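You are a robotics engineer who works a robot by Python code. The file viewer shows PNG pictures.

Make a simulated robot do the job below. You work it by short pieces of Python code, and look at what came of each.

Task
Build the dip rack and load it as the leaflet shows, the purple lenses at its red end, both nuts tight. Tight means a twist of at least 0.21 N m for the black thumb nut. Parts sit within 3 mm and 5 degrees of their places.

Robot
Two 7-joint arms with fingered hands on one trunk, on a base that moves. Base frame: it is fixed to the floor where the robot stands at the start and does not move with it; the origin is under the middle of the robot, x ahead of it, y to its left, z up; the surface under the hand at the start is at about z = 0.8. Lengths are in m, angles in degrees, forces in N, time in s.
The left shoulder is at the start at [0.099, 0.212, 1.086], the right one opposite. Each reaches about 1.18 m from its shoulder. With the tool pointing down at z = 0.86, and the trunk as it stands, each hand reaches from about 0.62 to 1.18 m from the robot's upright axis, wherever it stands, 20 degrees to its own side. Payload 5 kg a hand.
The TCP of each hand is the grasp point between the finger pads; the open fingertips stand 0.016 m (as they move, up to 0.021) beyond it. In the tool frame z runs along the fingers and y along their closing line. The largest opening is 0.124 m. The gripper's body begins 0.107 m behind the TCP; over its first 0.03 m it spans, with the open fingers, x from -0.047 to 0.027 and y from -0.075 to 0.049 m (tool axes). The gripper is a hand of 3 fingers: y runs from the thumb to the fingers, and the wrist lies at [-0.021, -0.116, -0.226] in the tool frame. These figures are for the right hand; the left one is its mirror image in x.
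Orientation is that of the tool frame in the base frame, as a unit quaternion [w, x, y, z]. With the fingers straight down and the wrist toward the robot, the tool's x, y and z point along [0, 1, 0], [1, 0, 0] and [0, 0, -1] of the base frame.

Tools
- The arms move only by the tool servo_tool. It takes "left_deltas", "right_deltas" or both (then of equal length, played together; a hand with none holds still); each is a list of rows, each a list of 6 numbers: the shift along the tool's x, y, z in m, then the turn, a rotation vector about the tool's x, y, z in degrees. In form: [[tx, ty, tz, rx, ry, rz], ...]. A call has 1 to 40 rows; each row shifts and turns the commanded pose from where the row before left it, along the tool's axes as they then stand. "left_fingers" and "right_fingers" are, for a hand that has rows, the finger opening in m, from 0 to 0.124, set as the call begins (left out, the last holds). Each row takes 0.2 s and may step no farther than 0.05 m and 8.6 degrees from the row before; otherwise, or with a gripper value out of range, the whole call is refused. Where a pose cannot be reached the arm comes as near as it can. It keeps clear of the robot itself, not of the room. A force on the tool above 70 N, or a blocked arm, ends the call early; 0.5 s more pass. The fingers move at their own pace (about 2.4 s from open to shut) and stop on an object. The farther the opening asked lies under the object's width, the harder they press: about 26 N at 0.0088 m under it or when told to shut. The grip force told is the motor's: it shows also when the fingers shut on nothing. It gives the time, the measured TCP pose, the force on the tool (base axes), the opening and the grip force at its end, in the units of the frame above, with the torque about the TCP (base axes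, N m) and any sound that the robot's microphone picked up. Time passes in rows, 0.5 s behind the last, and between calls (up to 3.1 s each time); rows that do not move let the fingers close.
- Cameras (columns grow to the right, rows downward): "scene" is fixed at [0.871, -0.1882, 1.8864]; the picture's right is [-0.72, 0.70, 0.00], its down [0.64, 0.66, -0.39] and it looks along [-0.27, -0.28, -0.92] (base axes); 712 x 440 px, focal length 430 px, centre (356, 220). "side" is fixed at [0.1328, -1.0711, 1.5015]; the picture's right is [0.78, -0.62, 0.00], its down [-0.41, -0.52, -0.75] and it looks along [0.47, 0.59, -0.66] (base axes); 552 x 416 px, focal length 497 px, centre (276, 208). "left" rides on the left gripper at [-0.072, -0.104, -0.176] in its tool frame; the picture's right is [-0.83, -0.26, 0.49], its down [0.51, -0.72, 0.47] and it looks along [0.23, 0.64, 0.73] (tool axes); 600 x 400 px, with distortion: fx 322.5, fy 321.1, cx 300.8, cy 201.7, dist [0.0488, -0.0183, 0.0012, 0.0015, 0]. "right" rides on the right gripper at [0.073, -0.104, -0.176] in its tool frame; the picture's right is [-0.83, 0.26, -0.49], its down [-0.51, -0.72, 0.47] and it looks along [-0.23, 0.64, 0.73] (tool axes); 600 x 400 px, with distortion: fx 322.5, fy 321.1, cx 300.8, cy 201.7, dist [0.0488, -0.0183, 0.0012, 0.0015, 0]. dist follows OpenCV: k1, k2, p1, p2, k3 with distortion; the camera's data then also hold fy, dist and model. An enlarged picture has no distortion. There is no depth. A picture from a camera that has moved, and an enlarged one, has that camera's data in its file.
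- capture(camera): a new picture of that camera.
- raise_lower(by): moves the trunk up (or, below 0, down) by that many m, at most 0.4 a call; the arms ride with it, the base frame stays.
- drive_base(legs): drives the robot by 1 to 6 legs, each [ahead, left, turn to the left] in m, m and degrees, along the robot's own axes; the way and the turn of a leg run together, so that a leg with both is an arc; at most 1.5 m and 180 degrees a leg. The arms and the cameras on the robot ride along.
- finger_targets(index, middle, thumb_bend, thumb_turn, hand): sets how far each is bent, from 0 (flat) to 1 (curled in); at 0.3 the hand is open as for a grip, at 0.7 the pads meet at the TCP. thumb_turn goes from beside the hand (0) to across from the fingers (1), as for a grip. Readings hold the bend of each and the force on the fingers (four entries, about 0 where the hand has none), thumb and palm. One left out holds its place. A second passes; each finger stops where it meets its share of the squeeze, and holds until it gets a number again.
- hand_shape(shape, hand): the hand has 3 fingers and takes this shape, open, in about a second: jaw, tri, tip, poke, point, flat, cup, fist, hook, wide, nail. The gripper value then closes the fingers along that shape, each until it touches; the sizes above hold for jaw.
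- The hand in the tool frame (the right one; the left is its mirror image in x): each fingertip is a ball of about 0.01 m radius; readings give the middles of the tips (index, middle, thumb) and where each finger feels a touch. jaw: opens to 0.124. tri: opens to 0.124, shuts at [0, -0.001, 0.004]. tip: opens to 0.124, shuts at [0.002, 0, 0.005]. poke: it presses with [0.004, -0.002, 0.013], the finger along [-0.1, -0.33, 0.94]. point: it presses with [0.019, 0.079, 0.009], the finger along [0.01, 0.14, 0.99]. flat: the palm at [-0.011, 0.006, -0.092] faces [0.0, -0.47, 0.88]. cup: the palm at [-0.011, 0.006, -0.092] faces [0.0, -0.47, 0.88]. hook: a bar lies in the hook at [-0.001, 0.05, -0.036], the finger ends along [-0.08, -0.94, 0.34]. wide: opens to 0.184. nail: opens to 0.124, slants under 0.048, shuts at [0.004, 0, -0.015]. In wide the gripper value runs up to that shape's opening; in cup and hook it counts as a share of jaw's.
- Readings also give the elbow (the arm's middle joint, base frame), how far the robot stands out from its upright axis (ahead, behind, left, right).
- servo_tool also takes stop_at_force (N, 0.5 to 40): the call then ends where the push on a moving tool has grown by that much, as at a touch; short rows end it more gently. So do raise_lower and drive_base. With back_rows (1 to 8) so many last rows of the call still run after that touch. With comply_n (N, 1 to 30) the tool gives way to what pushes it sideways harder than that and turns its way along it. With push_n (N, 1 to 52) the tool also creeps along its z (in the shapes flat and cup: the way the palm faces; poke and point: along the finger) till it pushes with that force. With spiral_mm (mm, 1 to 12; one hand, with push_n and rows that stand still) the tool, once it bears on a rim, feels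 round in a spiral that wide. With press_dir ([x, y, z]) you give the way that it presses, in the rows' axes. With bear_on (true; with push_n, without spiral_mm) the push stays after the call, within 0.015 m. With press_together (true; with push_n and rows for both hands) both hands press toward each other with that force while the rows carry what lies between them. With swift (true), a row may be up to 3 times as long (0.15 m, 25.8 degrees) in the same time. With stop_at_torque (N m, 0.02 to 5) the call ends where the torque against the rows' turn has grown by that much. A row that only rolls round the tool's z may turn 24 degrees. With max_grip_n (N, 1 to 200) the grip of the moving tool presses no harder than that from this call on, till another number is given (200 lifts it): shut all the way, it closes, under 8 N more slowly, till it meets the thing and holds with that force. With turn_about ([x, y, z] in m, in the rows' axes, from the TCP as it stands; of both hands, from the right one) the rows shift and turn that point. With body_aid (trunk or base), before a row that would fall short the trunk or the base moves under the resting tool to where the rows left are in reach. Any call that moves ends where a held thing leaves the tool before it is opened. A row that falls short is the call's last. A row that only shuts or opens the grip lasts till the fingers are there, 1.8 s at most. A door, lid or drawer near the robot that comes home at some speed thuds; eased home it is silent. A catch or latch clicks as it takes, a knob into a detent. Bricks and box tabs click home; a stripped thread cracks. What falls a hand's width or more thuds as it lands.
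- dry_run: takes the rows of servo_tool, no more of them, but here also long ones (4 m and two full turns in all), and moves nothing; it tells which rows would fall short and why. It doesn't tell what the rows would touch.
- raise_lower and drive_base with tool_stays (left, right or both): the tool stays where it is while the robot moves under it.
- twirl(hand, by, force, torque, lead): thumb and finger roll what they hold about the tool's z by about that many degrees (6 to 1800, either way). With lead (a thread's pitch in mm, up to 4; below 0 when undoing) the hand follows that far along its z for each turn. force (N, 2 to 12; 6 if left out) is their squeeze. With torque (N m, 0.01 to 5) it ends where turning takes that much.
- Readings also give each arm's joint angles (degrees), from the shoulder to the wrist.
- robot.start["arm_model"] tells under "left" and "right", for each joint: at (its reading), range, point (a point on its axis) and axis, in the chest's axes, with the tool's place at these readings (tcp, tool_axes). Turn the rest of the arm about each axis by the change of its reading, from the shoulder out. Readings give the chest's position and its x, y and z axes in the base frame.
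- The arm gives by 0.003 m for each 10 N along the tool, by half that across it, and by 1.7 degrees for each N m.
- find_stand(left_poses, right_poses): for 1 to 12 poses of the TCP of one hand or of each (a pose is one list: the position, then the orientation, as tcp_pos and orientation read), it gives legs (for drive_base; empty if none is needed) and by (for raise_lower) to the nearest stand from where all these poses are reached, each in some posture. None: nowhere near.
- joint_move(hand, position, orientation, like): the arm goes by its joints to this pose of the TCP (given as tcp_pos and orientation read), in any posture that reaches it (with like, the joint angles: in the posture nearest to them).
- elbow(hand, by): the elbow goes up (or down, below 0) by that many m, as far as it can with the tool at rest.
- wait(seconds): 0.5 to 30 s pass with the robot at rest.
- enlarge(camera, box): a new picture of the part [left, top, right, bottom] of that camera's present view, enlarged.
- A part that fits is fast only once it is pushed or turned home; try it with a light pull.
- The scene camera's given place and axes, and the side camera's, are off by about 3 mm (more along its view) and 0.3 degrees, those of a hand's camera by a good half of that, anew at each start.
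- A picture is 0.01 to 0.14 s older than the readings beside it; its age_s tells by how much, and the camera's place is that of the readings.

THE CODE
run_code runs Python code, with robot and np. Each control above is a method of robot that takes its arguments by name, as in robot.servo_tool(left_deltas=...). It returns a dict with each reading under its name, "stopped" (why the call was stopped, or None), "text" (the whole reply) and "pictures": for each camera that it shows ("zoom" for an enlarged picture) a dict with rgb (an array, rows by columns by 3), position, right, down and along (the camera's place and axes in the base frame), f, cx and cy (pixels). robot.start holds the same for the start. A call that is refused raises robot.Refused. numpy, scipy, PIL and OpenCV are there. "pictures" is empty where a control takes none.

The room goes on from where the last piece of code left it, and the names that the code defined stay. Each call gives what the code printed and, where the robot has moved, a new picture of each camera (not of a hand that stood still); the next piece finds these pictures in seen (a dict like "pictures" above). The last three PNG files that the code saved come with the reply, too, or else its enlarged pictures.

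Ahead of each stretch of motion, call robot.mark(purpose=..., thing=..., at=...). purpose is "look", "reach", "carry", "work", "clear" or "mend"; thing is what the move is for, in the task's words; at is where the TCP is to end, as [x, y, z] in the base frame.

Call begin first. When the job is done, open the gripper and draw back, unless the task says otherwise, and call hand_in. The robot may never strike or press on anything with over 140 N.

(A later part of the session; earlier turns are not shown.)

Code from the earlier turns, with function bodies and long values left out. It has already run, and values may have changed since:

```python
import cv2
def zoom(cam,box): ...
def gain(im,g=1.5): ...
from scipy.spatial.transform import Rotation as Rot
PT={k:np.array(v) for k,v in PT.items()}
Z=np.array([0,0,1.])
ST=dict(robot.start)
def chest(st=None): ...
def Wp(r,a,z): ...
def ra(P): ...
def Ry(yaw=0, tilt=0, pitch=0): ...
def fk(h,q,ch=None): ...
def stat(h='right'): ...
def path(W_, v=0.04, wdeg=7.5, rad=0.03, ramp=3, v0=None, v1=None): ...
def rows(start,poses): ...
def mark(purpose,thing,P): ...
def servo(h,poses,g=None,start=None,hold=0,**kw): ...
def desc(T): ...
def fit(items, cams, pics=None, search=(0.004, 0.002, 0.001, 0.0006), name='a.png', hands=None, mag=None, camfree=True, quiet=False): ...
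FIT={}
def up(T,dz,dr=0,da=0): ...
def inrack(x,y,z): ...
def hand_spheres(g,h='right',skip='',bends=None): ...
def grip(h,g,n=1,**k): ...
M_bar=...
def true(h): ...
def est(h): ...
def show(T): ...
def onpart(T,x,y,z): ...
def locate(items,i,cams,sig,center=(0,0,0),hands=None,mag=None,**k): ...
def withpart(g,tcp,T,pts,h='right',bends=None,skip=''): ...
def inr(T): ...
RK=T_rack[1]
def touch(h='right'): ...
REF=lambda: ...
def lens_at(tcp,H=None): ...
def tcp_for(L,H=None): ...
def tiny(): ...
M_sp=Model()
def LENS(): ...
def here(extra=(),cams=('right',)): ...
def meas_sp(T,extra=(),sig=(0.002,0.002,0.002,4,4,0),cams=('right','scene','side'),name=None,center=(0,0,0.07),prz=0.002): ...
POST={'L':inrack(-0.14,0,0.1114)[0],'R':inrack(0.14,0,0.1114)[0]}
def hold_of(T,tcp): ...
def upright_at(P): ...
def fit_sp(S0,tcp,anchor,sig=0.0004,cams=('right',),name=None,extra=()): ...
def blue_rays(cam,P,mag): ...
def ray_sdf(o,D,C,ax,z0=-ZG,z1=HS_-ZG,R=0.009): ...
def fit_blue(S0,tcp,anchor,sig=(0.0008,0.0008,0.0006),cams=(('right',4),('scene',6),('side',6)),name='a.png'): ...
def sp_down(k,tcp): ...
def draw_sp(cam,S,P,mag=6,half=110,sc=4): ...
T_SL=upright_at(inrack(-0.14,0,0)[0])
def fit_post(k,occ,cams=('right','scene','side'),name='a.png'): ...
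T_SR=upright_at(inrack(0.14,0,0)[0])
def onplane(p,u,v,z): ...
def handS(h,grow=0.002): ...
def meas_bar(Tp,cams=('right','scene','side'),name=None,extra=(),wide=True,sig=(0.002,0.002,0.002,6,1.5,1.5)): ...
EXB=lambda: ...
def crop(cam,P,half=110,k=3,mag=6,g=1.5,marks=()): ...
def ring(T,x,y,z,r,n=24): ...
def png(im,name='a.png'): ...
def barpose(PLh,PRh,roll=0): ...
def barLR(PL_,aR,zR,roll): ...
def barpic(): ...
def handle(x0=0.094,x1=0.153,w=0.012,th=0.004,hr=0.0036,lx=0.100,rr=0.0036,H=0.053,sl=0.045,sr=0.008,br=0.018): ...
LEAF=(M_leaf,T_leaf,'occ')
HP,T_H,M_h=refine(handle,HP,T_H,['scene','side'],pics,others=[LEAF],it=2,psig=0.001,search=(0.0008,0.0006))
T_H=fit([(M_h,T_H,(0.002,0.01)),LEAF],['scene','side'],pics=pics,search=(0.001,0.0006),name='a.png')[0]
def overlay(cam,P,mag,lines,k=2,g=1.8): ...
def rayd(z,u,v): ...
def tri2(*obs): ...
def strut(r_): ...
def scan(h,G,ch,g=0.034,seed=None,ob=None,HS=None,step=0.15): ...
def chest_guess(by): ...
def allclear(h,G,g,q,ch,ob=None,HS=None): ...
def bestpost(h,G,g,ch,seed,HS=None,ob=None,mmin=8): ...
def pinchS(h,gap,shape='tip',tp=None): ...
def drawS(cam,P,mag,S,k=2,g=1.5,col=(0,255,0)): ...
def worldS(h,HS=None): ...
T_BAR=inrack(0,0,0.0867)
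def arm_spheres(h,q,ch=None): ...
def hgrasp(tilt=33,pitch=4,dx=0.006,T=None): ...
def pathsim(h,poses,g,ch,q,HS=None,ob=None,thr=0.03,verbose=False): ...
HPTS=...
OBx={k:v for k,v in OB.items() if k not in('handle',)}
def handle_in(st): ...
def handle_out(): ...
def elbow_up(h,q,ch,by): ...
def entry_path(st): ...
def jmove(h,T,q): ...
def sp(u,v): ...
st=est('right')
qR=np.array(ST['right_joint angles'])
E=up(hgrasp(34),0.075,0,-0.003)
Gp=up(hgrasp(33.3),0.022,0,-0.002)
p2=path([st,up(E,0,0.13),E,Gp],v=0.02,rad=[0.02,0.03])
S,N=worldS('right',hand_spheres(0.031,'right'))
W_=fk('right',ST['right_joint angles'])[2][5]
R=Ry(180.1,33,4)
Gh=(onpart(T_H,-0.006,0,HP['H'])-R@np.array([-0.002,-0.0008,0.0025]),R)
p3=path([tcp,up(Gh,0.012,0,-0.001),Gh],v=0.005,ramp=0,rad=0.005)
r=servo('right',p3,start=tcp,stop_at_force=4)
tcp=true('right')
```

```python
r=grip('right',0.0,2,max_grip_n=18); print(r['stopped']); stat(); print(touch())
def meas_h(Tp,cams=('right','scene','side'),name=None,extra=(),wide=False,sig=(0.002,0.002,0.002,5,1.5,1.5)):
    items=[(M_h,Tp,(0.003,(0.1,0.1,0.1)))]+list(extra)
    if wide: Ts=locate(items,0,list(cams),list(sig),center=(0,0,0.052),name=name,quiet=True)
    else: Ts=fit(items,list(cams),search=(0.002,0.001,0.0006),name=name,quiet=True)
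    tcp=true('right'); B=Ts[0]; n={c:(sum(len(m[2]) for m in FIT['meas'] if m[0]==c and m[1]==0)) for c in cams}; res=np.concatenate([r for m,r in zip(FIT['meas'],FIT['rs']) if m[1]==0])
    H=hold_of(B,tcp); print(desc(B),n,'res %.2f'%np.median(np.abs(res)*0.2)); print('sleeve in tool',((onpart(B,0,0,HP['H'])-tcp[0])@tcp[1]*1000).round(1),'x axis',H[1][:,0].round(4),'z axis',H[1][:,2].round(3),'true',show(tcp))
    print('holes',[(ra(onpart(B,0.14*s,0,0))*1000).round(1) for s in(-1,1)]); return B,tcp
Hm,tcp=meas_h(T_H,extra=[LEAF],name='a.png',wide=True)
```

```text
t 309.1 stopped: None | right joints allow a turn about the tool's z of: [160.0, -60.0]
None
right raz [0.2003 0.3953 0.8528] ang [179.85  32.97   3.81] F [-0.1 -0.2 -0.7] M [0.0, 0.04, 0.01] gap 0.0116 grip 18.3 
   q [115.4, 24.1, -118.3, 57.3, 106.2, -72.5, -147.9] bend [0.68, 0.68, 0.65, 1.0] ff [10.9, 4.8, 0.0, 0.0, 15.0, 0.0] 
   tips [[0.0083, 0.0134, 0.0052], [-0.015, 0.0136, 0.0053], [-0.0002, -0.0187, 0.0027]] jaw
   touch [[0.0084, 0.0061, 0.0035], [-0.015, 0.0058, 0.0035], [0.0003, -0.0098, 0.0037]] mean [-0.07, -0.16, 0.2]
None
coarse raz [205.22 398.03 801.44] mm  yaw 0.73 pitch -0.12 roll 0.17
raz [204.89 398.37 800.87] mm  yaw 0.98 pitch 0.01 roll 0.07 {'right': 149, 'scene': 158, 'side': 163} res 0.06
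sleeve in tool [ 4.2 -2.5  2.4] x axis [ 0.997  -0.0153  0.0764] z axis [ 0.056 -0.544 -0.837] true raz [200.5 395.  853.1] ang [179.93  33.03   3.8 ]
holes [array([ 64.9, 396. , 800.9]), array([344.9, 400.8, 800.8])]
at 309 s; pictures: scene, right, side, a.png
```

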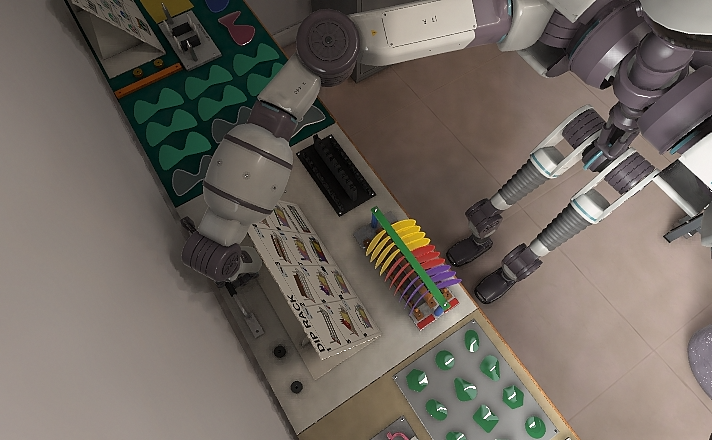

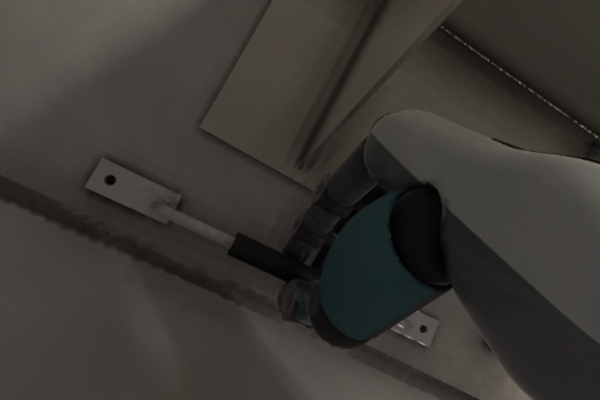

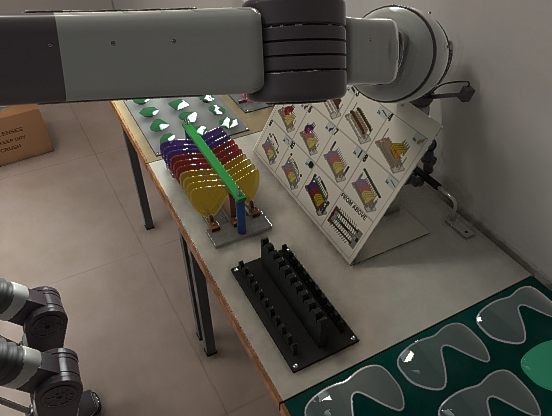

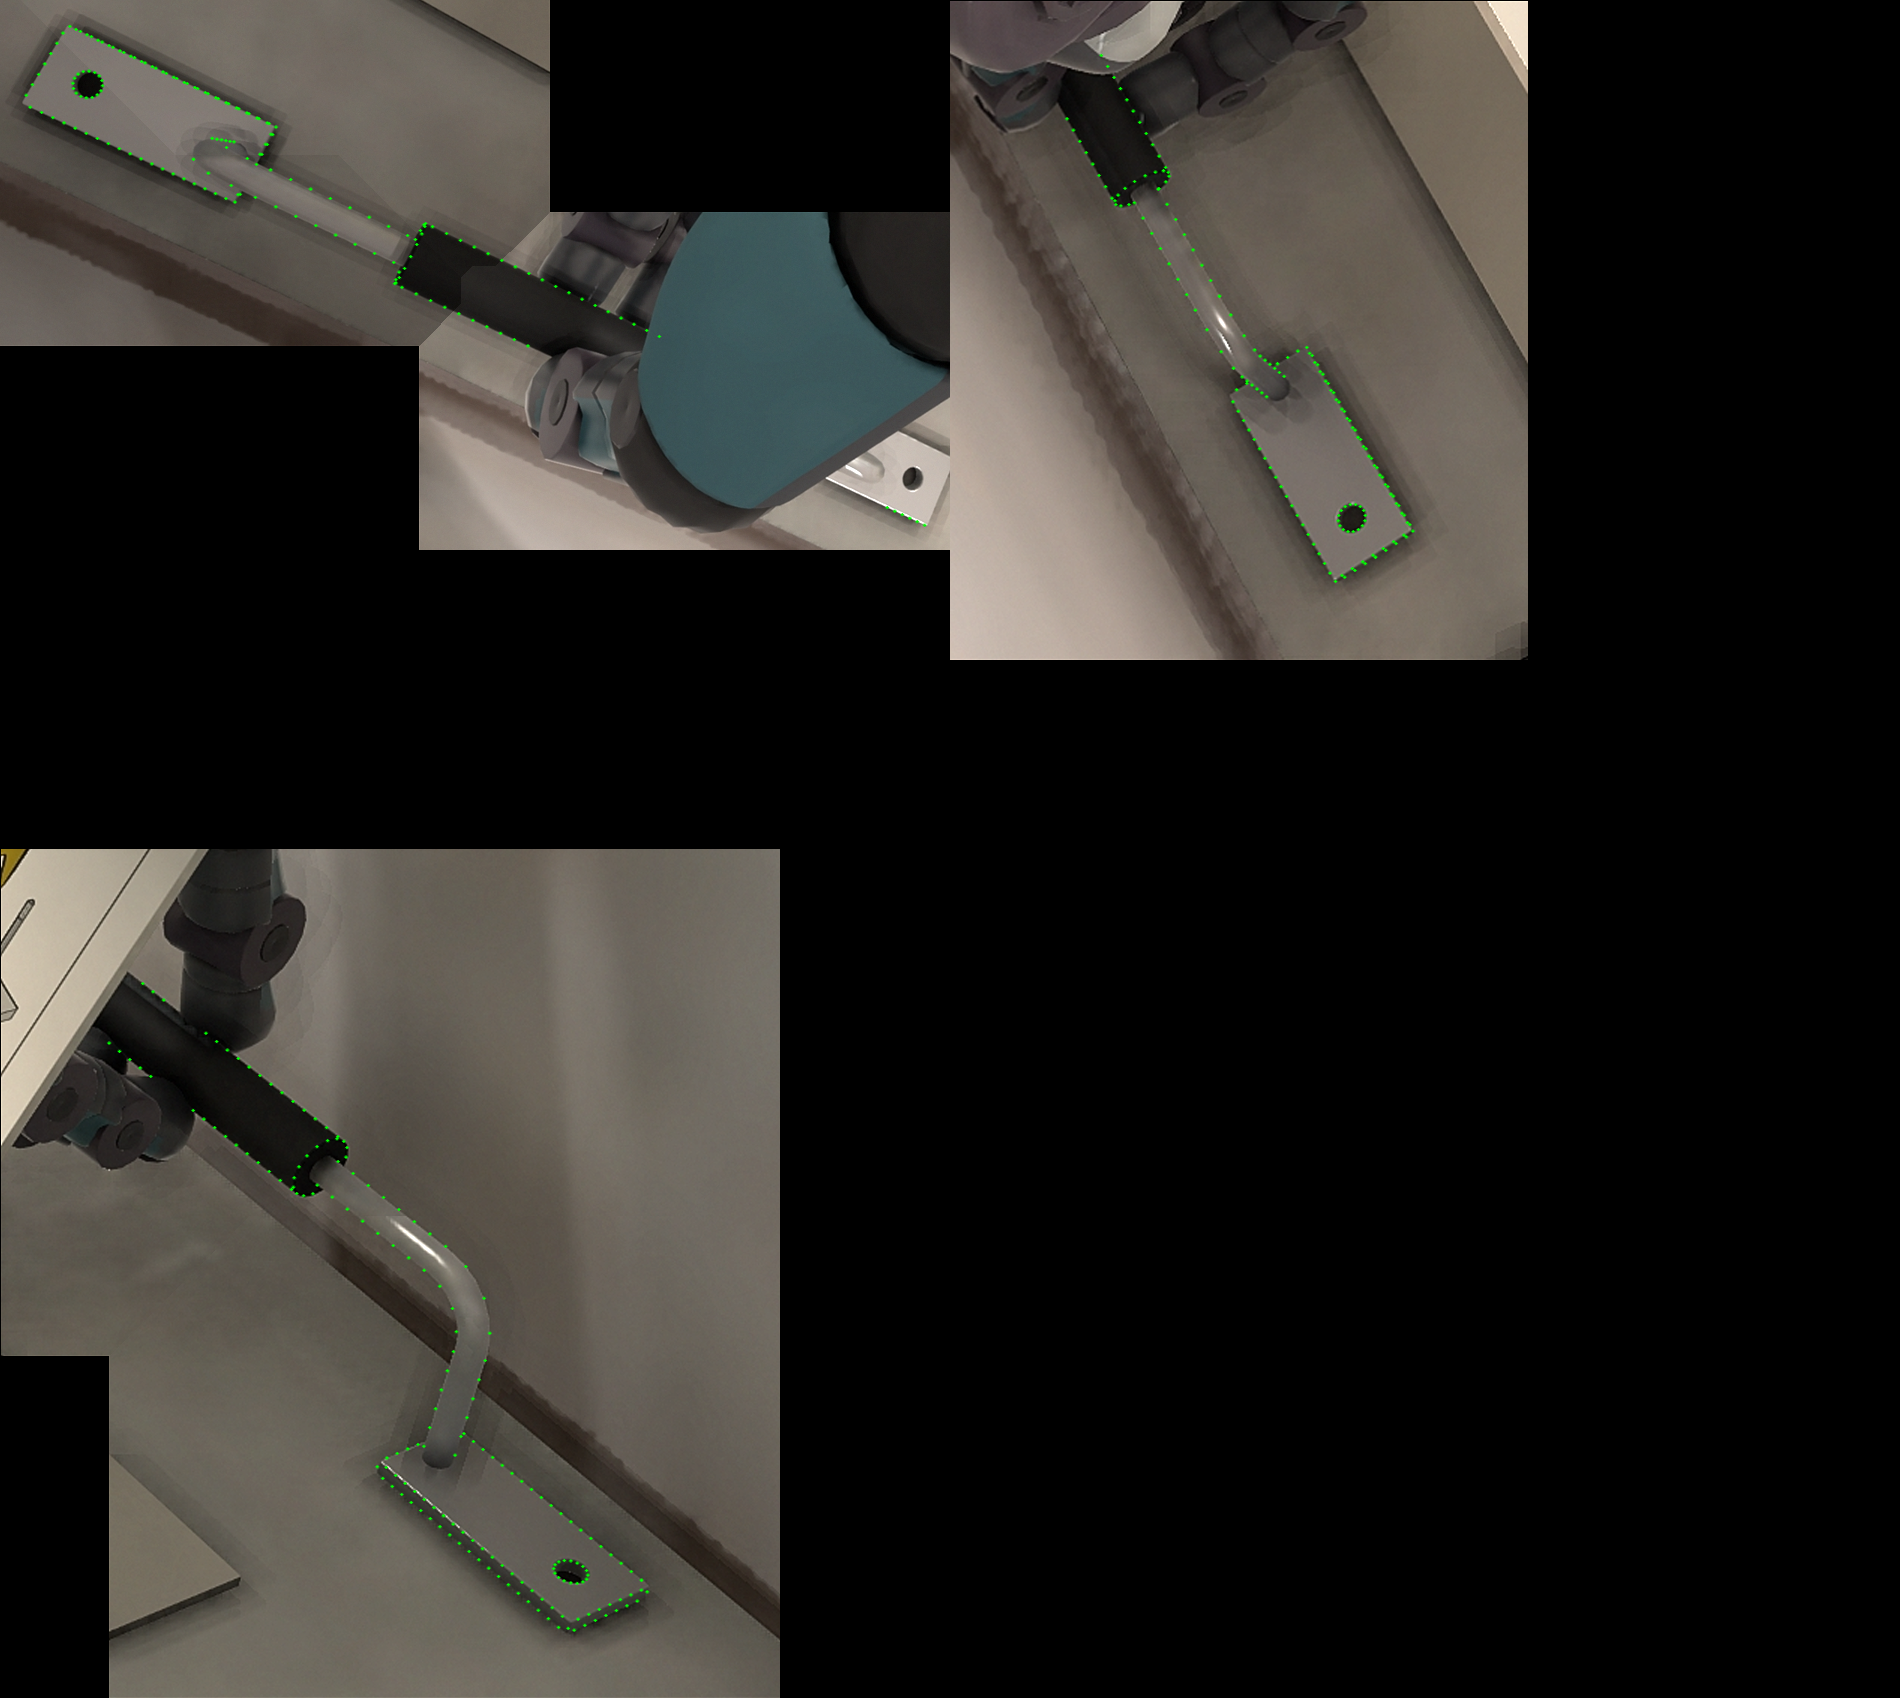

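```python
HOLD=hold_of(Hm,tcp)
mark('carry','handle',tcp_for(inrack(0,0,0.095))[0])
E=(up(tcp,0.075,0,-0.002)[0],Ry(179.8,34,3.8))
p4=path([tcp,E],v=0.02,ramp=2,v1=1)
HSh=withpart(0.014,tcp,Hm,HPTS)
q=pathsim('right',p4,0.014,chest(),np.array(ST['right_joint angles']),ob=OBx,HS=HSh,thr=0.03)
r=servo('right',p4,start=tcp,hold=2); print(r['stopped']); stat(); print(touch())
Hm,tcp=meas_h(lens_at(E),extra=[LEAF],wide=True); tiny()
```

```text
6 rows err 0.0001 margin (24, 0, array([ 116.,   24., -118.,   58.,  106.,  -73., -148.])) end [ 121.   26. -118.   62.  107.  -76. -146.] elbow [ 0.36 -0.01  1.31] {'leaflet': (14, 'palm', 5), 'wall': (13, 'wrist', 0), 'table': (5, 'part', 0), 'strut2': (9, 'palm', 0)}
t 310.9 stopped: None | right joints allow a turn about the tool's z of: [120.0, -50.0]
None
right raz [0.1998 0.3923 0.9264] ang [179.84  33.48   3.77] F [-0.   0.1 -1.7] M [0.02, 0.01, -0.01] gap 0.0115 grip 18.1 
   q [121.2, 26.3, -117.8, 62.3, 106.9, -76.1, -145.9] bend [0.68, 0.68, 0.65, 1.0] ff [11.0, 5.0, 0.0, 0.0, 15.0, 0.1] 
   tips [[0.0083, 0.0134, 0.0052], [-0.015, 0.0136, 0.0053], [-0.0002, -0.0187, 0.0027]] jaw
   touch [[0.0074, 0.0064, 0.0031], [-0.0153, 0.0062, 0.0034], [0.0002, -0.0096, 0.0025]] mean [0.06, -0.39, -2.11]
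None
coarse raz [203.41 396.74 875.14] mm  yaw 1.10 pitch 0.60 roll 1.16
raz [203.9  396.7  874.97] mm  yaw 0.99 pitch 0.33 roll 1.31 {'right': 145, 'scene': 147, 'side': 126} res 0.08
sleeve in tool [ 4.7 -2.6  2.1] x axis [ 0.9966 -0.0092  0.0824] z axis [ 0.065 -0.534 -0.843] true raz [199.4 392.3 926.9] ang [-179.86   33.61    3.98]
holes [array([ 63.9, 394.3, 875.8]), array([343.9, 399.1, 874.2])]
at 311 s; pictures: scene, right, side, t.png
```

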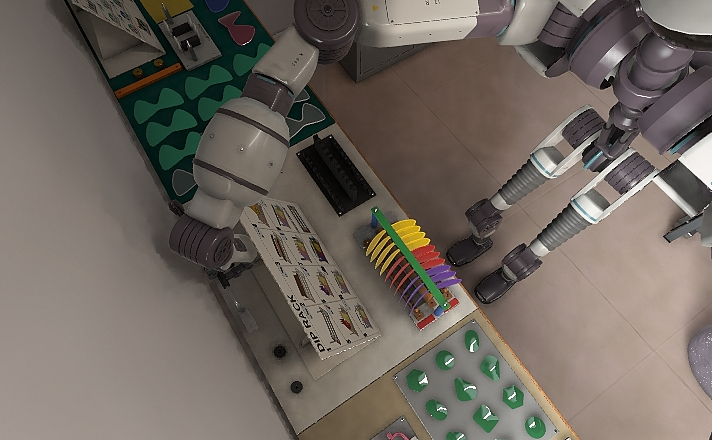

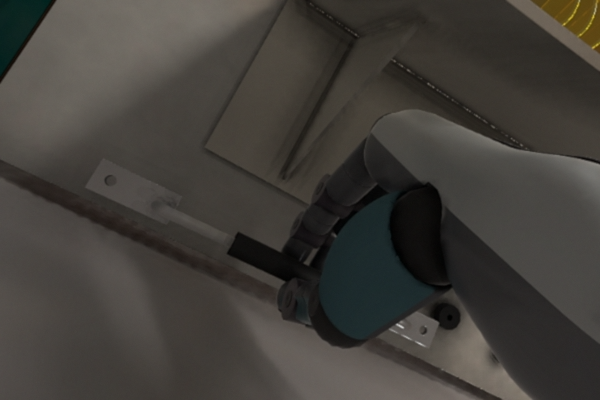

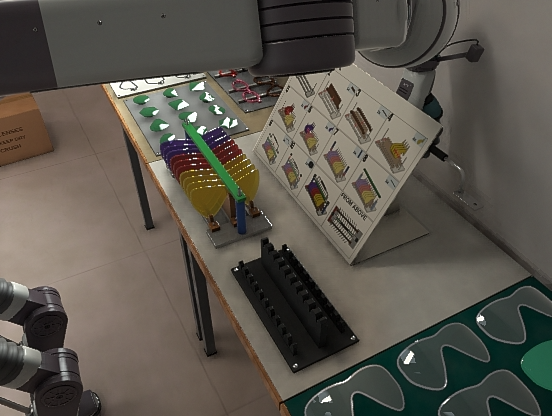

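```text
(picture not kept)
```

```python
HOLD=hold_of(Hm,tcp); HSh=withpart(0.014,tcp,Hm,HPTS)
Gr=tcp_for(inrack(0,0,0.1114+0.012)); print(show(Gr))
Wl=[tcp,up(tcp,0.0,0.195),(Wp(0.40,0.365,1.165),Ry(178,34,4)),(Wp(0.24,0.15,1.165),Ry(178,33.5,4)),up(Gr,0.06,0.015,0.01),Gr]
p5=path(Wl,v=0.042,rad=[0.04,0.06,0.12,0.05],v0=4,v1=5)
q=pathsim('right',p5,0.014,chest(),np.array(ST['right_joint angles']),ob=OBx,HS=HSh,thr=0.04,verbose=True)
print(robot.dry_run(right_deltas=rows(tcp,p5))['text'][:400])
```

```text
raz [ -4.7  -3.9 985.5] ang [179.53  32.31   4.39]
0 raz [207.6 392.3 926.9] ang [-179.86   33.61    3.98] [ 121.   27. -118.   62.  107.  -76. -146.] {'leaflet': (14, 'palm'), 'wall': (18, 'wrist'), 'strut2': (19, 'palm')}
1 raz [224.2 392.3 926.9] ang [-179.86   33.61    3.98] [ 121.   28. -118.   62.  107.  -76. -148.] {'leaflet': (14, 'palm'), 'wall': (18, 'wrist'), 'strut2': (17, 'palm')}
2 raz [249.1 392.3 926.9] ang [-179.86   33.61    3.98] [ 121.   30. -118.   62.  107.  -76. -149.] {'leaflet': (14, 'palm'), 'wall': (19, 'wrist'), 'strut2': (12, 'm')}
3 raz [282.2 392.3 926.9] ang [-179.86   33.61    3.98] [ 121.   32. -118.   61.  106.  -76. -152.] {'leaflet': (14, 'palm'), 'wall': (19, 'wrist'), 'strut2': (25, 'm')}
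4 raz [323.7 392.3 926.9] ang [-179.86   33.61    3.98] [ 121.   34. -119.   60.  106.  -76. -156.] {'leaflet': (16, 'palm'), 'wall': (20, 't')}
5 raz [365.1 392.2 927.8] ang [-179.87   33.61    3.98] [ 121.   36. -119.   58.  106.  -77. -159.] {'leaflet': (22, 'palm'), 'wall': (20, 't')}
6 raz [393.6 389.2 953.8] ang [179.9   33.66   3.99] [ 123.   38. -119.   58.  107.  -78. -161.] {'leaflet': (37, 'palm'), 'wall': (23, 't')}
7 raz [396.  384.5 994.8] ang [179.53  33.72   3.99] [ 126.   39. -118.   60.  107.  -81. -160.] {'leaflet': (39, 'palm'), 'wall': (28, 't')}
8 raz [ 396.9  379.8 1036. ] ang [179.16  33.79   3.99] [ 129.   40. -118.   61.  107.  -84. -160.] {'wall': (33, 't')}
9 raz [ 397.9  375.1 1077.2] ang [178.79  33.86   4.  ] [ 132.   40. -118.   62.  108.  -87. -159.] {'wall': (38, 't')}
10 raz [ 398.4  369.7 1118.2] ang [178.42  33.92   4.  ] [ 135.   41. -117.   62.  108.  -90. -159.] {}
11 raz [ 388.6  351.4 1152.9] ang [178.11  33.95   4.  ] [ 138.   42. -117.   66.  108.  -92. -156.] {}
12 raz [ 366.2  319.6 1164.8] ang [178.    33.89   4.  ] [ 141.   45. -117.   74.  109.  -92. -151.] {}
13 raz [ 341.4  286.3 1165. ] ang [178.    33.82   4.  ] [ 143.   47. -117.   82.  109.  -92. -145.] {}
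14 raz [ 316.7  253.1 1165. ] ang [178.    33.74   4.  ] [ 145.   49. -117.   90.  109.  -91. -140.] {}
15 raz [ 291.3  220.3 1164. ] ang [178.01  33.66   4.  ] [ 146.   50. -117.   96.  109.  -91. -135.] {}
16 raz [ 264.1  189.3 1160. ] ang [178.06  33.56   4.02] [ 147.   50. -117.  102.  110.  -90. -130.] {}
17 raz [ 235.4  160.3 1153.1] ang [178.15  33.44   4.04] [ 147.   50. -116.  107.  110.  -89. -125.] {}
18 raz [ 205.2  133.9 1142.8] ang [178.29  33.3    4.08] [ 147.   49. -116.  112.  111.  -87. -120.] {}
19 raz [ 174.   109.9 1129.8] ang [178.45  33.16   4.12] [ 147.   48. -116.  116.  111.  -85. -115.] {}
20 raz [ 142.1   88.7 1114.1] ang [178.65  32.99   4.17] [ 146.   45. -116.  119.  111.  -83. -110.] {}
21 raz [ 110.    68.5 1097.3] ang [178.87  32.83   4.23] [ 145.   42. -116.  121.  110.  -80. -105.] {}
22 raz [  77.9   48.4 1080.6] ang [179.08  32.66   4.28] [ 143.   39. -115.  123.  110.  -78. -101.] {}
23 raz [  45.8   28.3 1063.8] ang [179.29  32.49   4.34] [ 142.   35. -115.  125.  109.  -75.  -96.] {}
24 raz [  20.9   12.7 1045.8] ang [179.45  32.37   4.37] [ 141.   32. -115.  126.  108.  -73.  -92.] {}
25 raz [   6.1    3.2 1024.8] ang [179.52  32.31   4.39] [ 139.   29. -116.  126.  106.  -71.  -89.] {}
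26 raz [   0.3   -0.6 1005.3] ang [179.53  32.31   4.39] [ 138.   28. -117.  126.  104.  -70.  -87.] {'postR': (34, 'part'), 'postL': (33, 'part')}
27 raz [ -3.1  -2.8 992.1] ang [179.53  32.31   4.39] [ 137.   27. -117.  126.  103.  -69.  -87.] {'postR': (21, 'part'), 'lenses': (38, 'part'), 'postL': (21, 'part'), 'bar': (34, 'part')}
28 raz [ -4.7  -3.9 985.5] ang [179.53  32.31   4.39] [ 136.   27. -118.  126.  102.  -68.  -86.] {'postR': (15, 'part'), 'lenses': (31, 'part'), 'postL': (15, 'part'), 'spL': (36, 'part'), 'spR': (36, 'part'), 'bar': (27, 'part')}
   29 rows err 0.0001 margin (11, 6, array([ 123.,   38., -119.,   58.,  107.,  -78., -161.])) end [ 136.   27. -118.  126.  102.  -68.  -86.] elbow [ 0.36 -0.04  1.42] {'leaflet': (14, 'palm', 0), 'wall': (18, 'wrist', 0), 'postR': (15, 'part', 28), 'strut2': (12, 'm', 2), 'lenses': (31, 'part', 28), 'postL': (15, 'part', 28), 'spL': (36, 'part', 28), 'spR': (36, 'part', 28), 'bar': (27, 'part', 28)}
every row is in reach
right fingertips at the last pose, as now bent (base frame): [[0.536, -0.336, 0.975], [0.541, -0.314, 0.973], [0.563, -0.333, 0.992]]
at 311 s; pictures: scene, side
```

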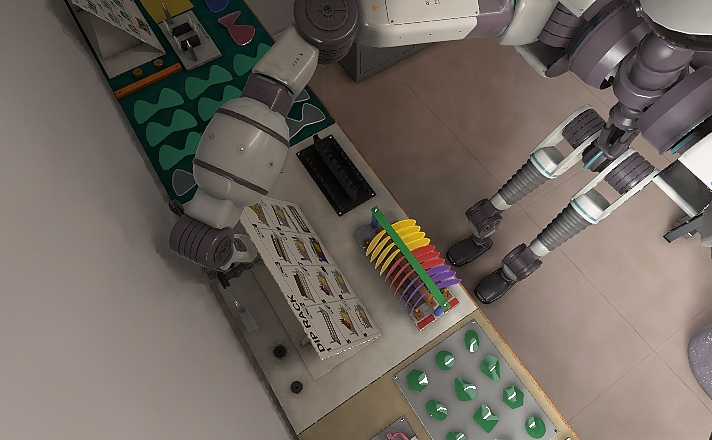

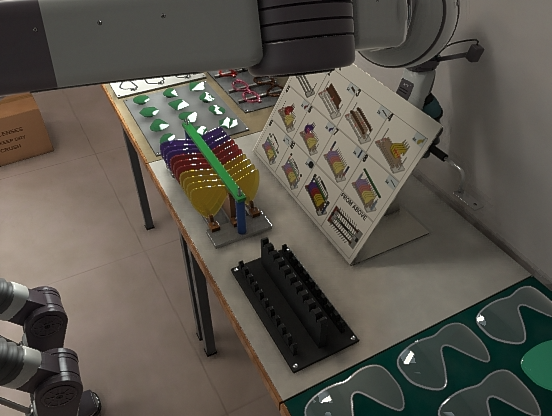

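```python
Wl[1]=up(tcp,0.0,0.205)
p5=path(Wl,v=0.036,rad=[0.04,0.06,0.12,0.05],v0=4,v1=5)
q=pathsim('right',p5,0.014,chest(),np.array(ST['right_joint angles']),ob=OBx,HS=HSh,thr=0.03)
r=servo('right',p5,start=tcp); print(r['stopped']); stat()
EXH=lambda: REF()+LENS()+[(M_sp,T_SL,None),(M_sp,T_SR,None),(M_bar,T_BAR,None)]
Hm,tcp=meas_h(lens_at(Gr),extra=EXH(),wide=True,name='a.png'); print(inr(Hm))
```

```text
33 rows err 0.0000 margin (10, 7, array([ 123.,   38., -119.,   57.,  107.,  -78., -162.])) end [ 136.   27. -118.  126.  102.  -68.  -86.] elbow [ 0.36 -0.04  1.42] {'leaflet': (14, 'palm', 2), 'wall': (18, 'wrist', 0), 'postR': (15, 'part', 32), 'strut2': (12, 'm', 2), 'postL': (15, 'part', 32), 'bar': (28, 'part', 32)}
t 318.0 stopped: None | right joints allow a turn about the tool's z of: [90.0, -160.0]
None
right raz [-0.0033 -0.0044  0.9852] ang [179.57  32.58   4.62] F [ 0.5  0.3 -3.1] M [-0.02, 0.02, 0.03] gap 0.0118 grip 18.2 
   q [135.8, 27.0, -117.7, 126.3, 101.1, -68.4, -85.5] bend [0.68, 0.68, 0.64, 1.0] ff [12.2, 5.1, 0.1, 0.1, 16.0, 0.0] 
   tips [[0.0087, 0.0126, 0.005], [-0.0152, 0.0131, 0.0039], [0.0014, -0.018, 0.0031]] jaw
coarse raz [  1.75  -0.58 932.53] mm  yaw -0.20 pitch 0.57 roll -0.26
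raz [  1.89  -0.82 932.72] mm  yaw -0.26 pitch 0.57 roll -0.24 {'right': 151, 'scene': 294, 'side': 272} res 0.11
sleeve in tool [ 5.  -2.8  2.3] x axis [0.9958 0.0019 0.0919] z axis [ 0.078 -0.541 -0.837] true raz [ -2.8  -3.9 984.6] ang [179.51  32.55   4.67]
holes [array([-138.1,   -0.2,  934.1]), array([141.9,  -1.4, 931.3])]
rack xyz [  1.69  -0.02 122.62] yaw -0.41 pitch 0.57 roll -0.24
at 318 s; pictures: scene, right, side, a.png
```

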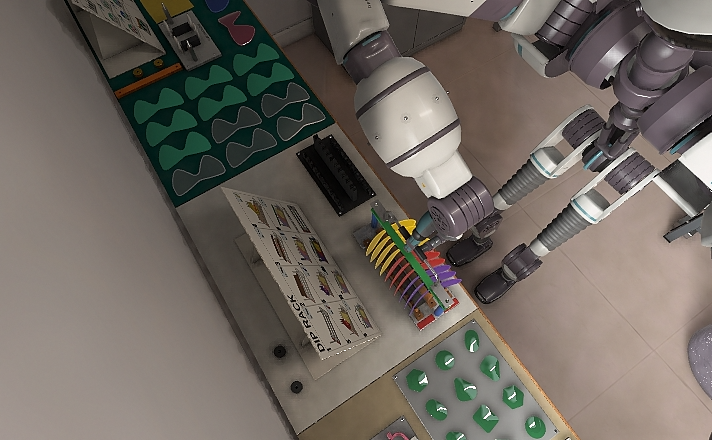

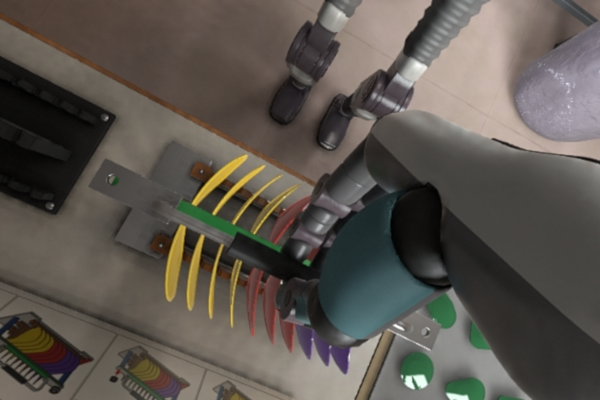

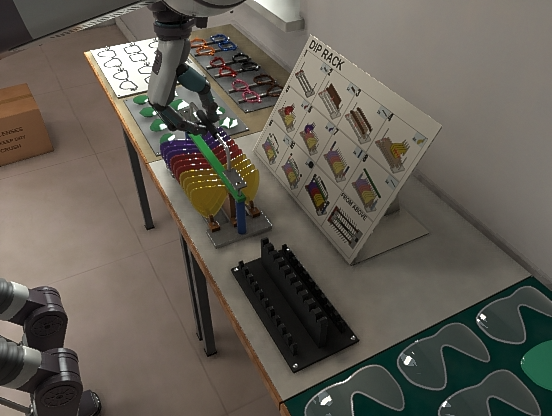

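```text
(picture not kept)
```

```python
HOLD=hold_of(Hm,tcp)
Ht=inrack(0,0,0.1114+0.0035); G2=tcp_for(Ht)
ps=path([tcp,G2],v=0.004,wdeg=1,ramp=1)
r=servo('right',ps,start=tcp); print(len(ps),r['stopped']); stat()
Hm,tcp=meas_h(Ht,extra=EXH(),wide=True,sig=(0.001,0.001,0.001,1,0.5,0.5)); print(inr(Hm))
def hpic():
    ims=[]
    for cam in('scene','side'):
        for k,s in(('L',-1),('R',1)):
            TP=(POST[k],RK); mk=[(ring(TP,0,0,0,0.002),(255,0,0)),(ring(Hm,0.14*s,0,HP['th'],0.00365),(255,255,0))]
            ims.append(crop(cam,POST[k],half=60,k=4,marks=mk))
    png(np.hstack(ims))
hpic()
```

```text
t 319.1 stopped: None | right joints allow a turn about the tool's z of: [90.0, -160.0]
4 None
right raz [-0.0054 -0.0041  0.9769] ang [-179.85   32.96    4.83] F [ 0.6  0.6 -1.9] M [0.01, -0.02, -0.03] gap 0.0118 grip 17.8 
   q [136.1, 26.1, -118.4, 126.4, 100.3, -67.7, -85.1] bend [0.68, 0.68, 0.64, 1.0] ff [12.1, 5.1, 0.1, 0.0, 16.1, 0.0] 
   tips [[0.0087, 0.0126, 0.005], [-0.0152, 0.0131, 0.0039], [0.0014, -0.018, 0.0031]] jaw
coarse raz [ -0.75  -0.62 924.21] mm  yaw 0.33 pitch 0.34 roll 0.17
raz [ -0.39  -0.86 924.41] mm  yaw 0.30 pitch 0.35 roll 0.16 {'right': 152, 'scene': 297, 'side': 270} res 0.10
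sleeve in tool [ 5.  -2.3  3.4] x axis [0.9958 0.0018 0.0914] z axis [ 0.078 -0.542 -0.837] true raz [ -5.4  -4.5 977.5] ang [-179.8    32.95    4.89]
holes [array([-140.4,   -1.6,  925.3]), array([139.6,  -0.1, 923.6])]
rack xyz [ -0.59  -0.06 114.31] yaw 0.15 pitch 0.35 roll 0.16
at 319 s; pictures: scene, right, side, a.png
```

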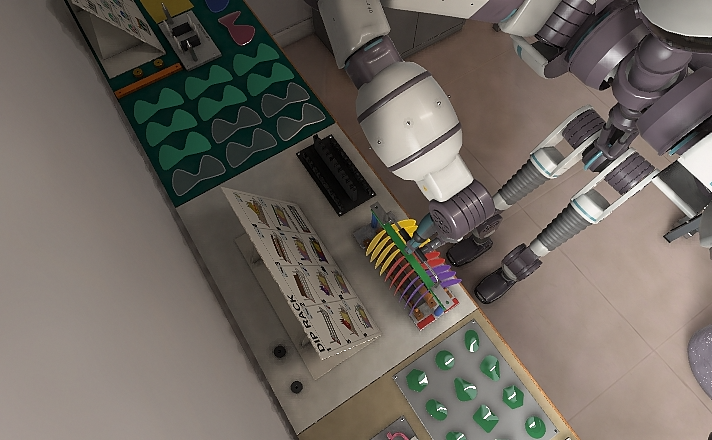

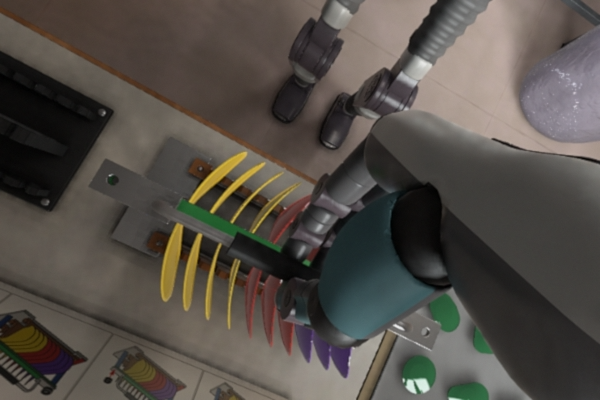

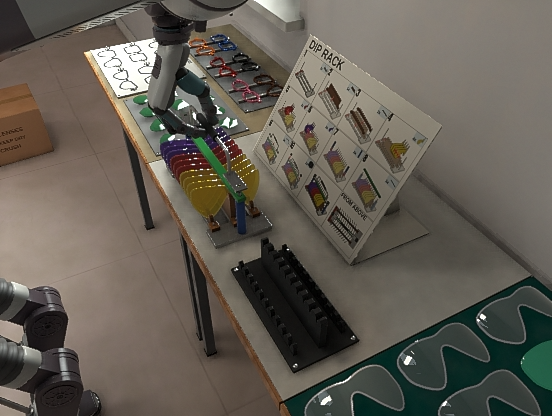

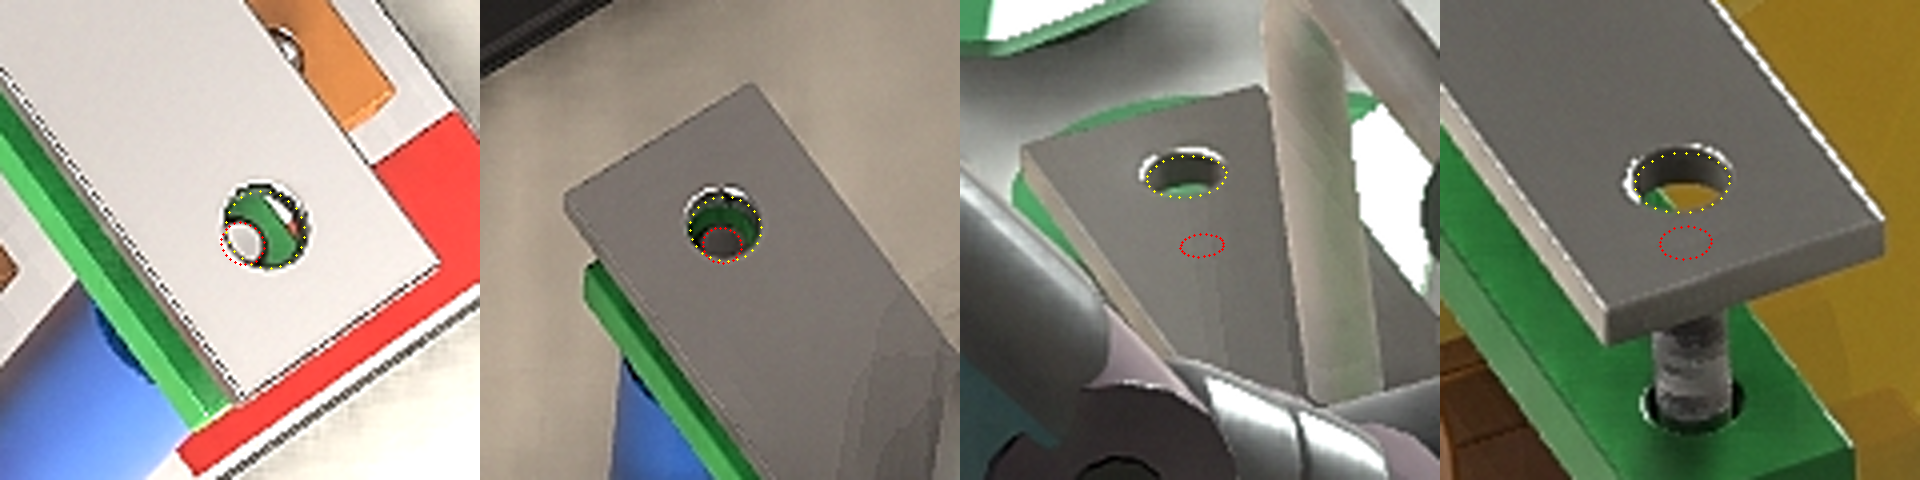

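```python
HOLD=hold_of(Hm,tcp)
tg=[tcp_for((inrack(0,0,z)[0],RK@Rot.from_euler('y',0.2,degrees=True).as_matrix())) for z in (0.1138,0.1128,0.111,0.109,0.106,0.103,0.100,0.097,0.095)]
r=servo('right',tg,start=tcp,stop_at_force=3.5,hold=1); print(r['stopped']); stat()
Hm,tcp=meas_h(lens_at(est('right')),extra=EXH(),wide=True,sig=(0.001,0.001,0.001,2,1.5,0.5)); print(inr(Hm)); hpic()
```

```text
t 321.3 stopped: None | right joints allow a turn about the tool's z of: [90.0, -160.0]
None
right raz [-0.0059 -0.0034  0.9583] ang [-179.61   32.74    5.34] F [ 0.1  0.1 -1.2] M [0.02, 0.0, -0.04] gap 0.0115 grip 18.2 
   q [134.4, 25.6, -119.3, 125.8, 98.6, -67.3, -84.7] bend [0.68, 0.68, 0.65, 1.0] ff [12.5, 4.6, 0.0, 0.0, 15.9, 0.1] 
   tips [[0.0087, 0.0126, 0.005], [-0.0152, 0.0131, 0.0039], [0.0014, -0.018, 0.0031]] jaw
coarse raz [  0.51  -0.54 906.24] mm  yaw 0.48 pitch -0.07 roll -0.40
raz [  0.48  -0.52 906.23] mm  yaw 0.44 pitch -0.10 roll -0.21 {'right': 148, 'scene': 283, 'side': 261} res 0.10
sleeve in tool [ 4.8 -2.9  2.4] x axis [ 0.9958 -0.0003  0.0921] z axis [ 0.077 -0.542 -0.837] true raz [ -4.6  -3.8 958.2] ang [-179.52   32.63    5.39]
holes [array([-139.5,   -1.6,  906. ]), array([140.5,   0.6, 906.5])]
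rack xyz [ 0.28  0.28 96.13] yaw 0.29 pitch -0.10 roll -0.21
at 321 s; pictures: scene, right, side, a.png
```

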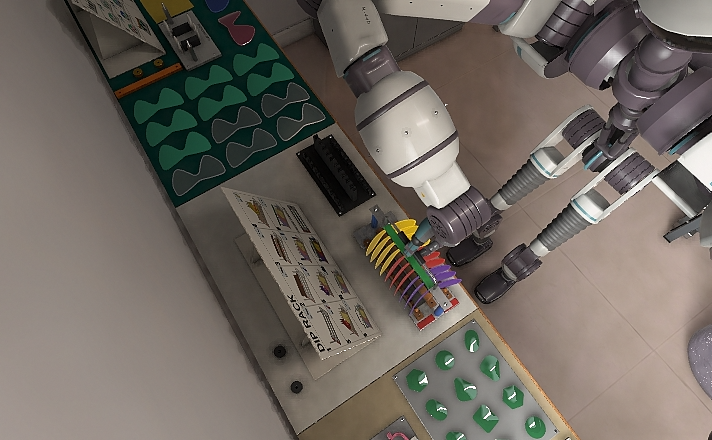

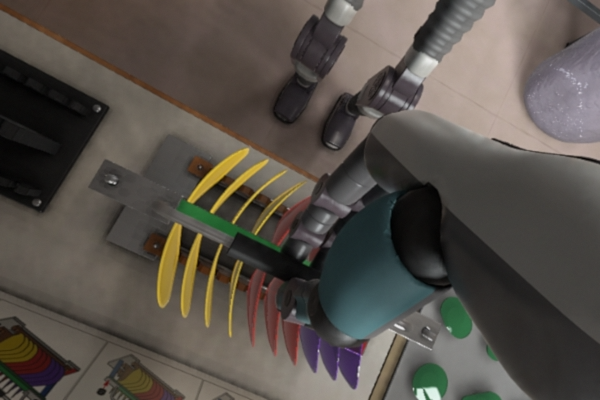

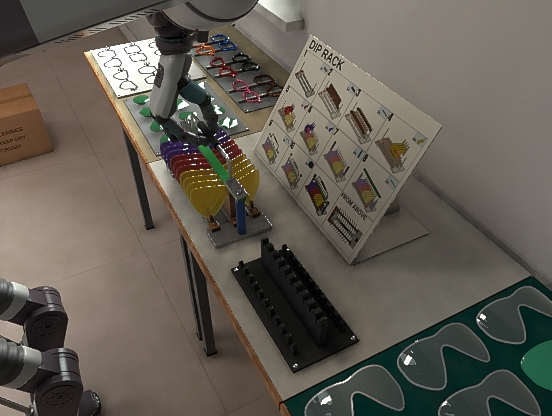

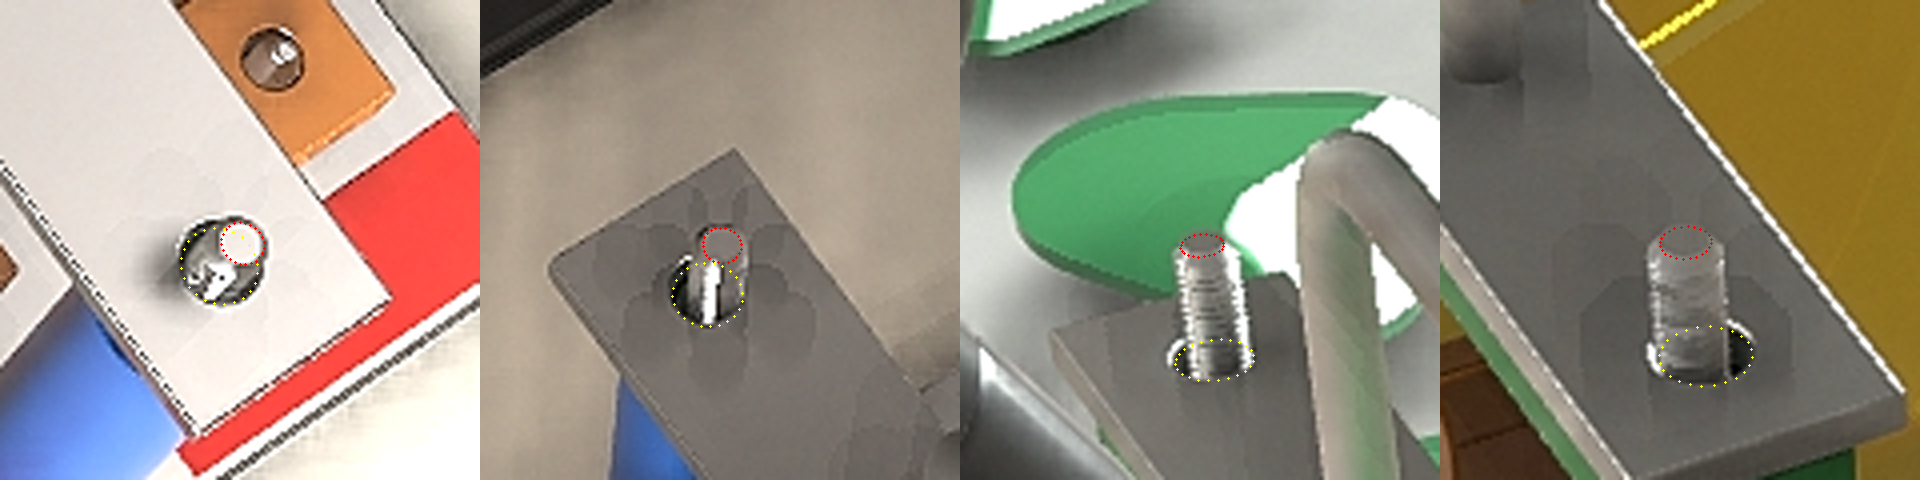

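```python
HOLD=hold_of(Hm,tcp)
tg=[tcp_for(inrack(0,0,z)) for z in (0.0961,0.0955,0.0947)]
r=servo('right',tg,start=tcp,stop_at_force=3.5,hold=2); print(r['stopped']); stat(); print(touch())
Hm,tcp=meas_h(inrack(0,0,0.0955),extra=EXH()); print(inr(Hm)); hpic()
```

```text
t 322.6 stopped: stopped in row 4 (right hand): the force on the tool changed by as much as was asked; the commanded pose now lies on the row's line, as far along as the tool got | right joints allow a turn about the tool's z of: [90.0, -160.0] ; stopped in row 4 (right hand): the force on the tool changed by as much as was asked; the commanded pose now lies on the row's line, as far along as the tool got
stopped in row 4 (right hand): the force on the tool changed by as much as was asked; the commanded pose now lies on the row's line, as far along as the tool got
right raz [-0.0049 -0.0044  0.959 ] ang [179.82  32.79   5.18] F [-0.5  0.2 -0.7] M [0.02, -0.04, -0.02] gap 0.0116 grip 17.9 
   q [134.3, 25.7, -119.3, 125.9, 98.6, -67.2, -84.1] bend [0.69, 0.68, 0.65, 1.0] ff [12.3, 4.6, 0.0, 0.1, 16.7, 0.0] 
   tips [[0.0087, 0.0126, 0.005], [-0.0152, 0.0131, 0.0039], [0.0014, -0.018, 0.0031]] jaw
   touch [[0.0097, 0.0061, 0.0038], [-0.0144, 0.006, 0.0019], [0.0007, -0.0105, 0.003]] mean None
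None
raz [  0.51  -1.12 905.82] mm  yaw 0.20 pitch 0.06 roll 0.11 {'right': 150, 'scene': 278, 'side': 263} res 0.11
sleeve in tool [ 4.8 -2.5  3.1] x axis [ 0.9955 -0.0048  0.0947] z axis [ 0.077 -0.538 -0.839] true raz [ -4.5  -4.8 958.5] ang [179.83  32.68   5.19]
holes [array([-139.5,   -1.6,  906. ]), array([140.5,  -0.6, 905.7])]
rack xyz [ 0.31 -0.32 95.72] yaw 0.05 pitch 0.06 roll 0.11
at 323 s; pictures: scene, side, a.png
```

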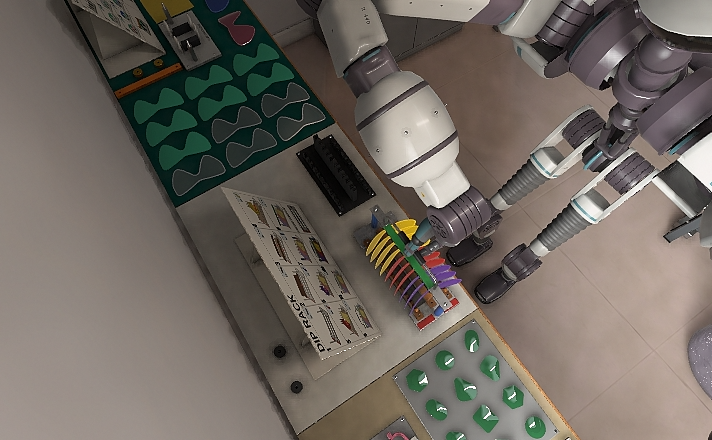

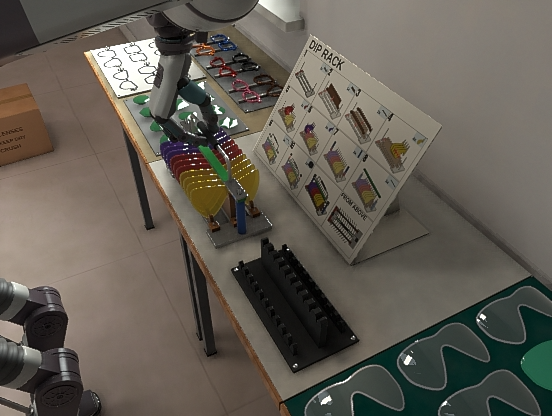

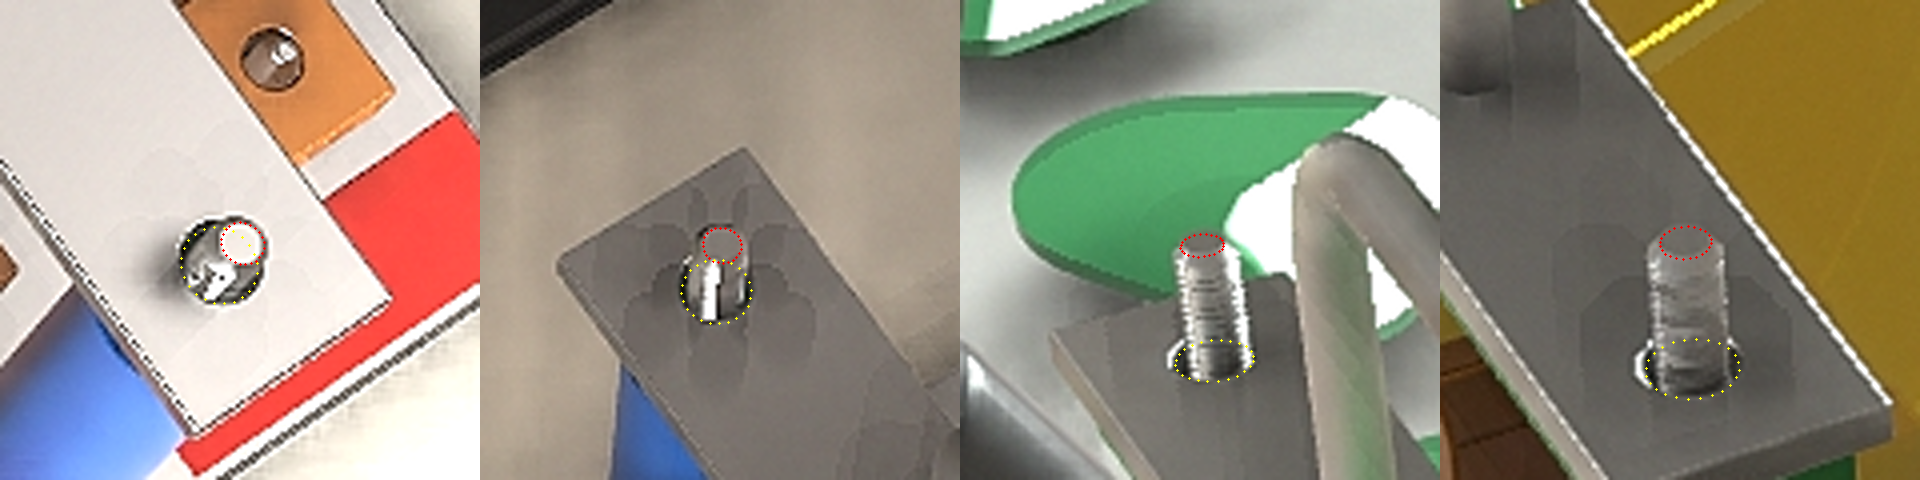

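```python
T_HD=Hm
a=crop('scene',PT['N1'],half=60,k=6,g=3); b=crop('scene',PT['N2'],half=60,k=6,g=3); png(np.hstack([a,b]),'a.png')
z=zoom('side',[268,160,360,230]); png(cv2.resize(gain(z['rgb'],1.2),None,fx=2.5,fy=2.5,interpolation=cv2.INTER_CUBIC),'b.png')
z=zoom('right',[0,290,200,400]); png(cv2.resize(gain(z['rgb'],1.5),None,fx=2.5,fy=2.5,interpolation=cv2.INTER_CUBIC),'c.png')
```

```text
at 323 s; pictures: a.png, b.png, c.png
```

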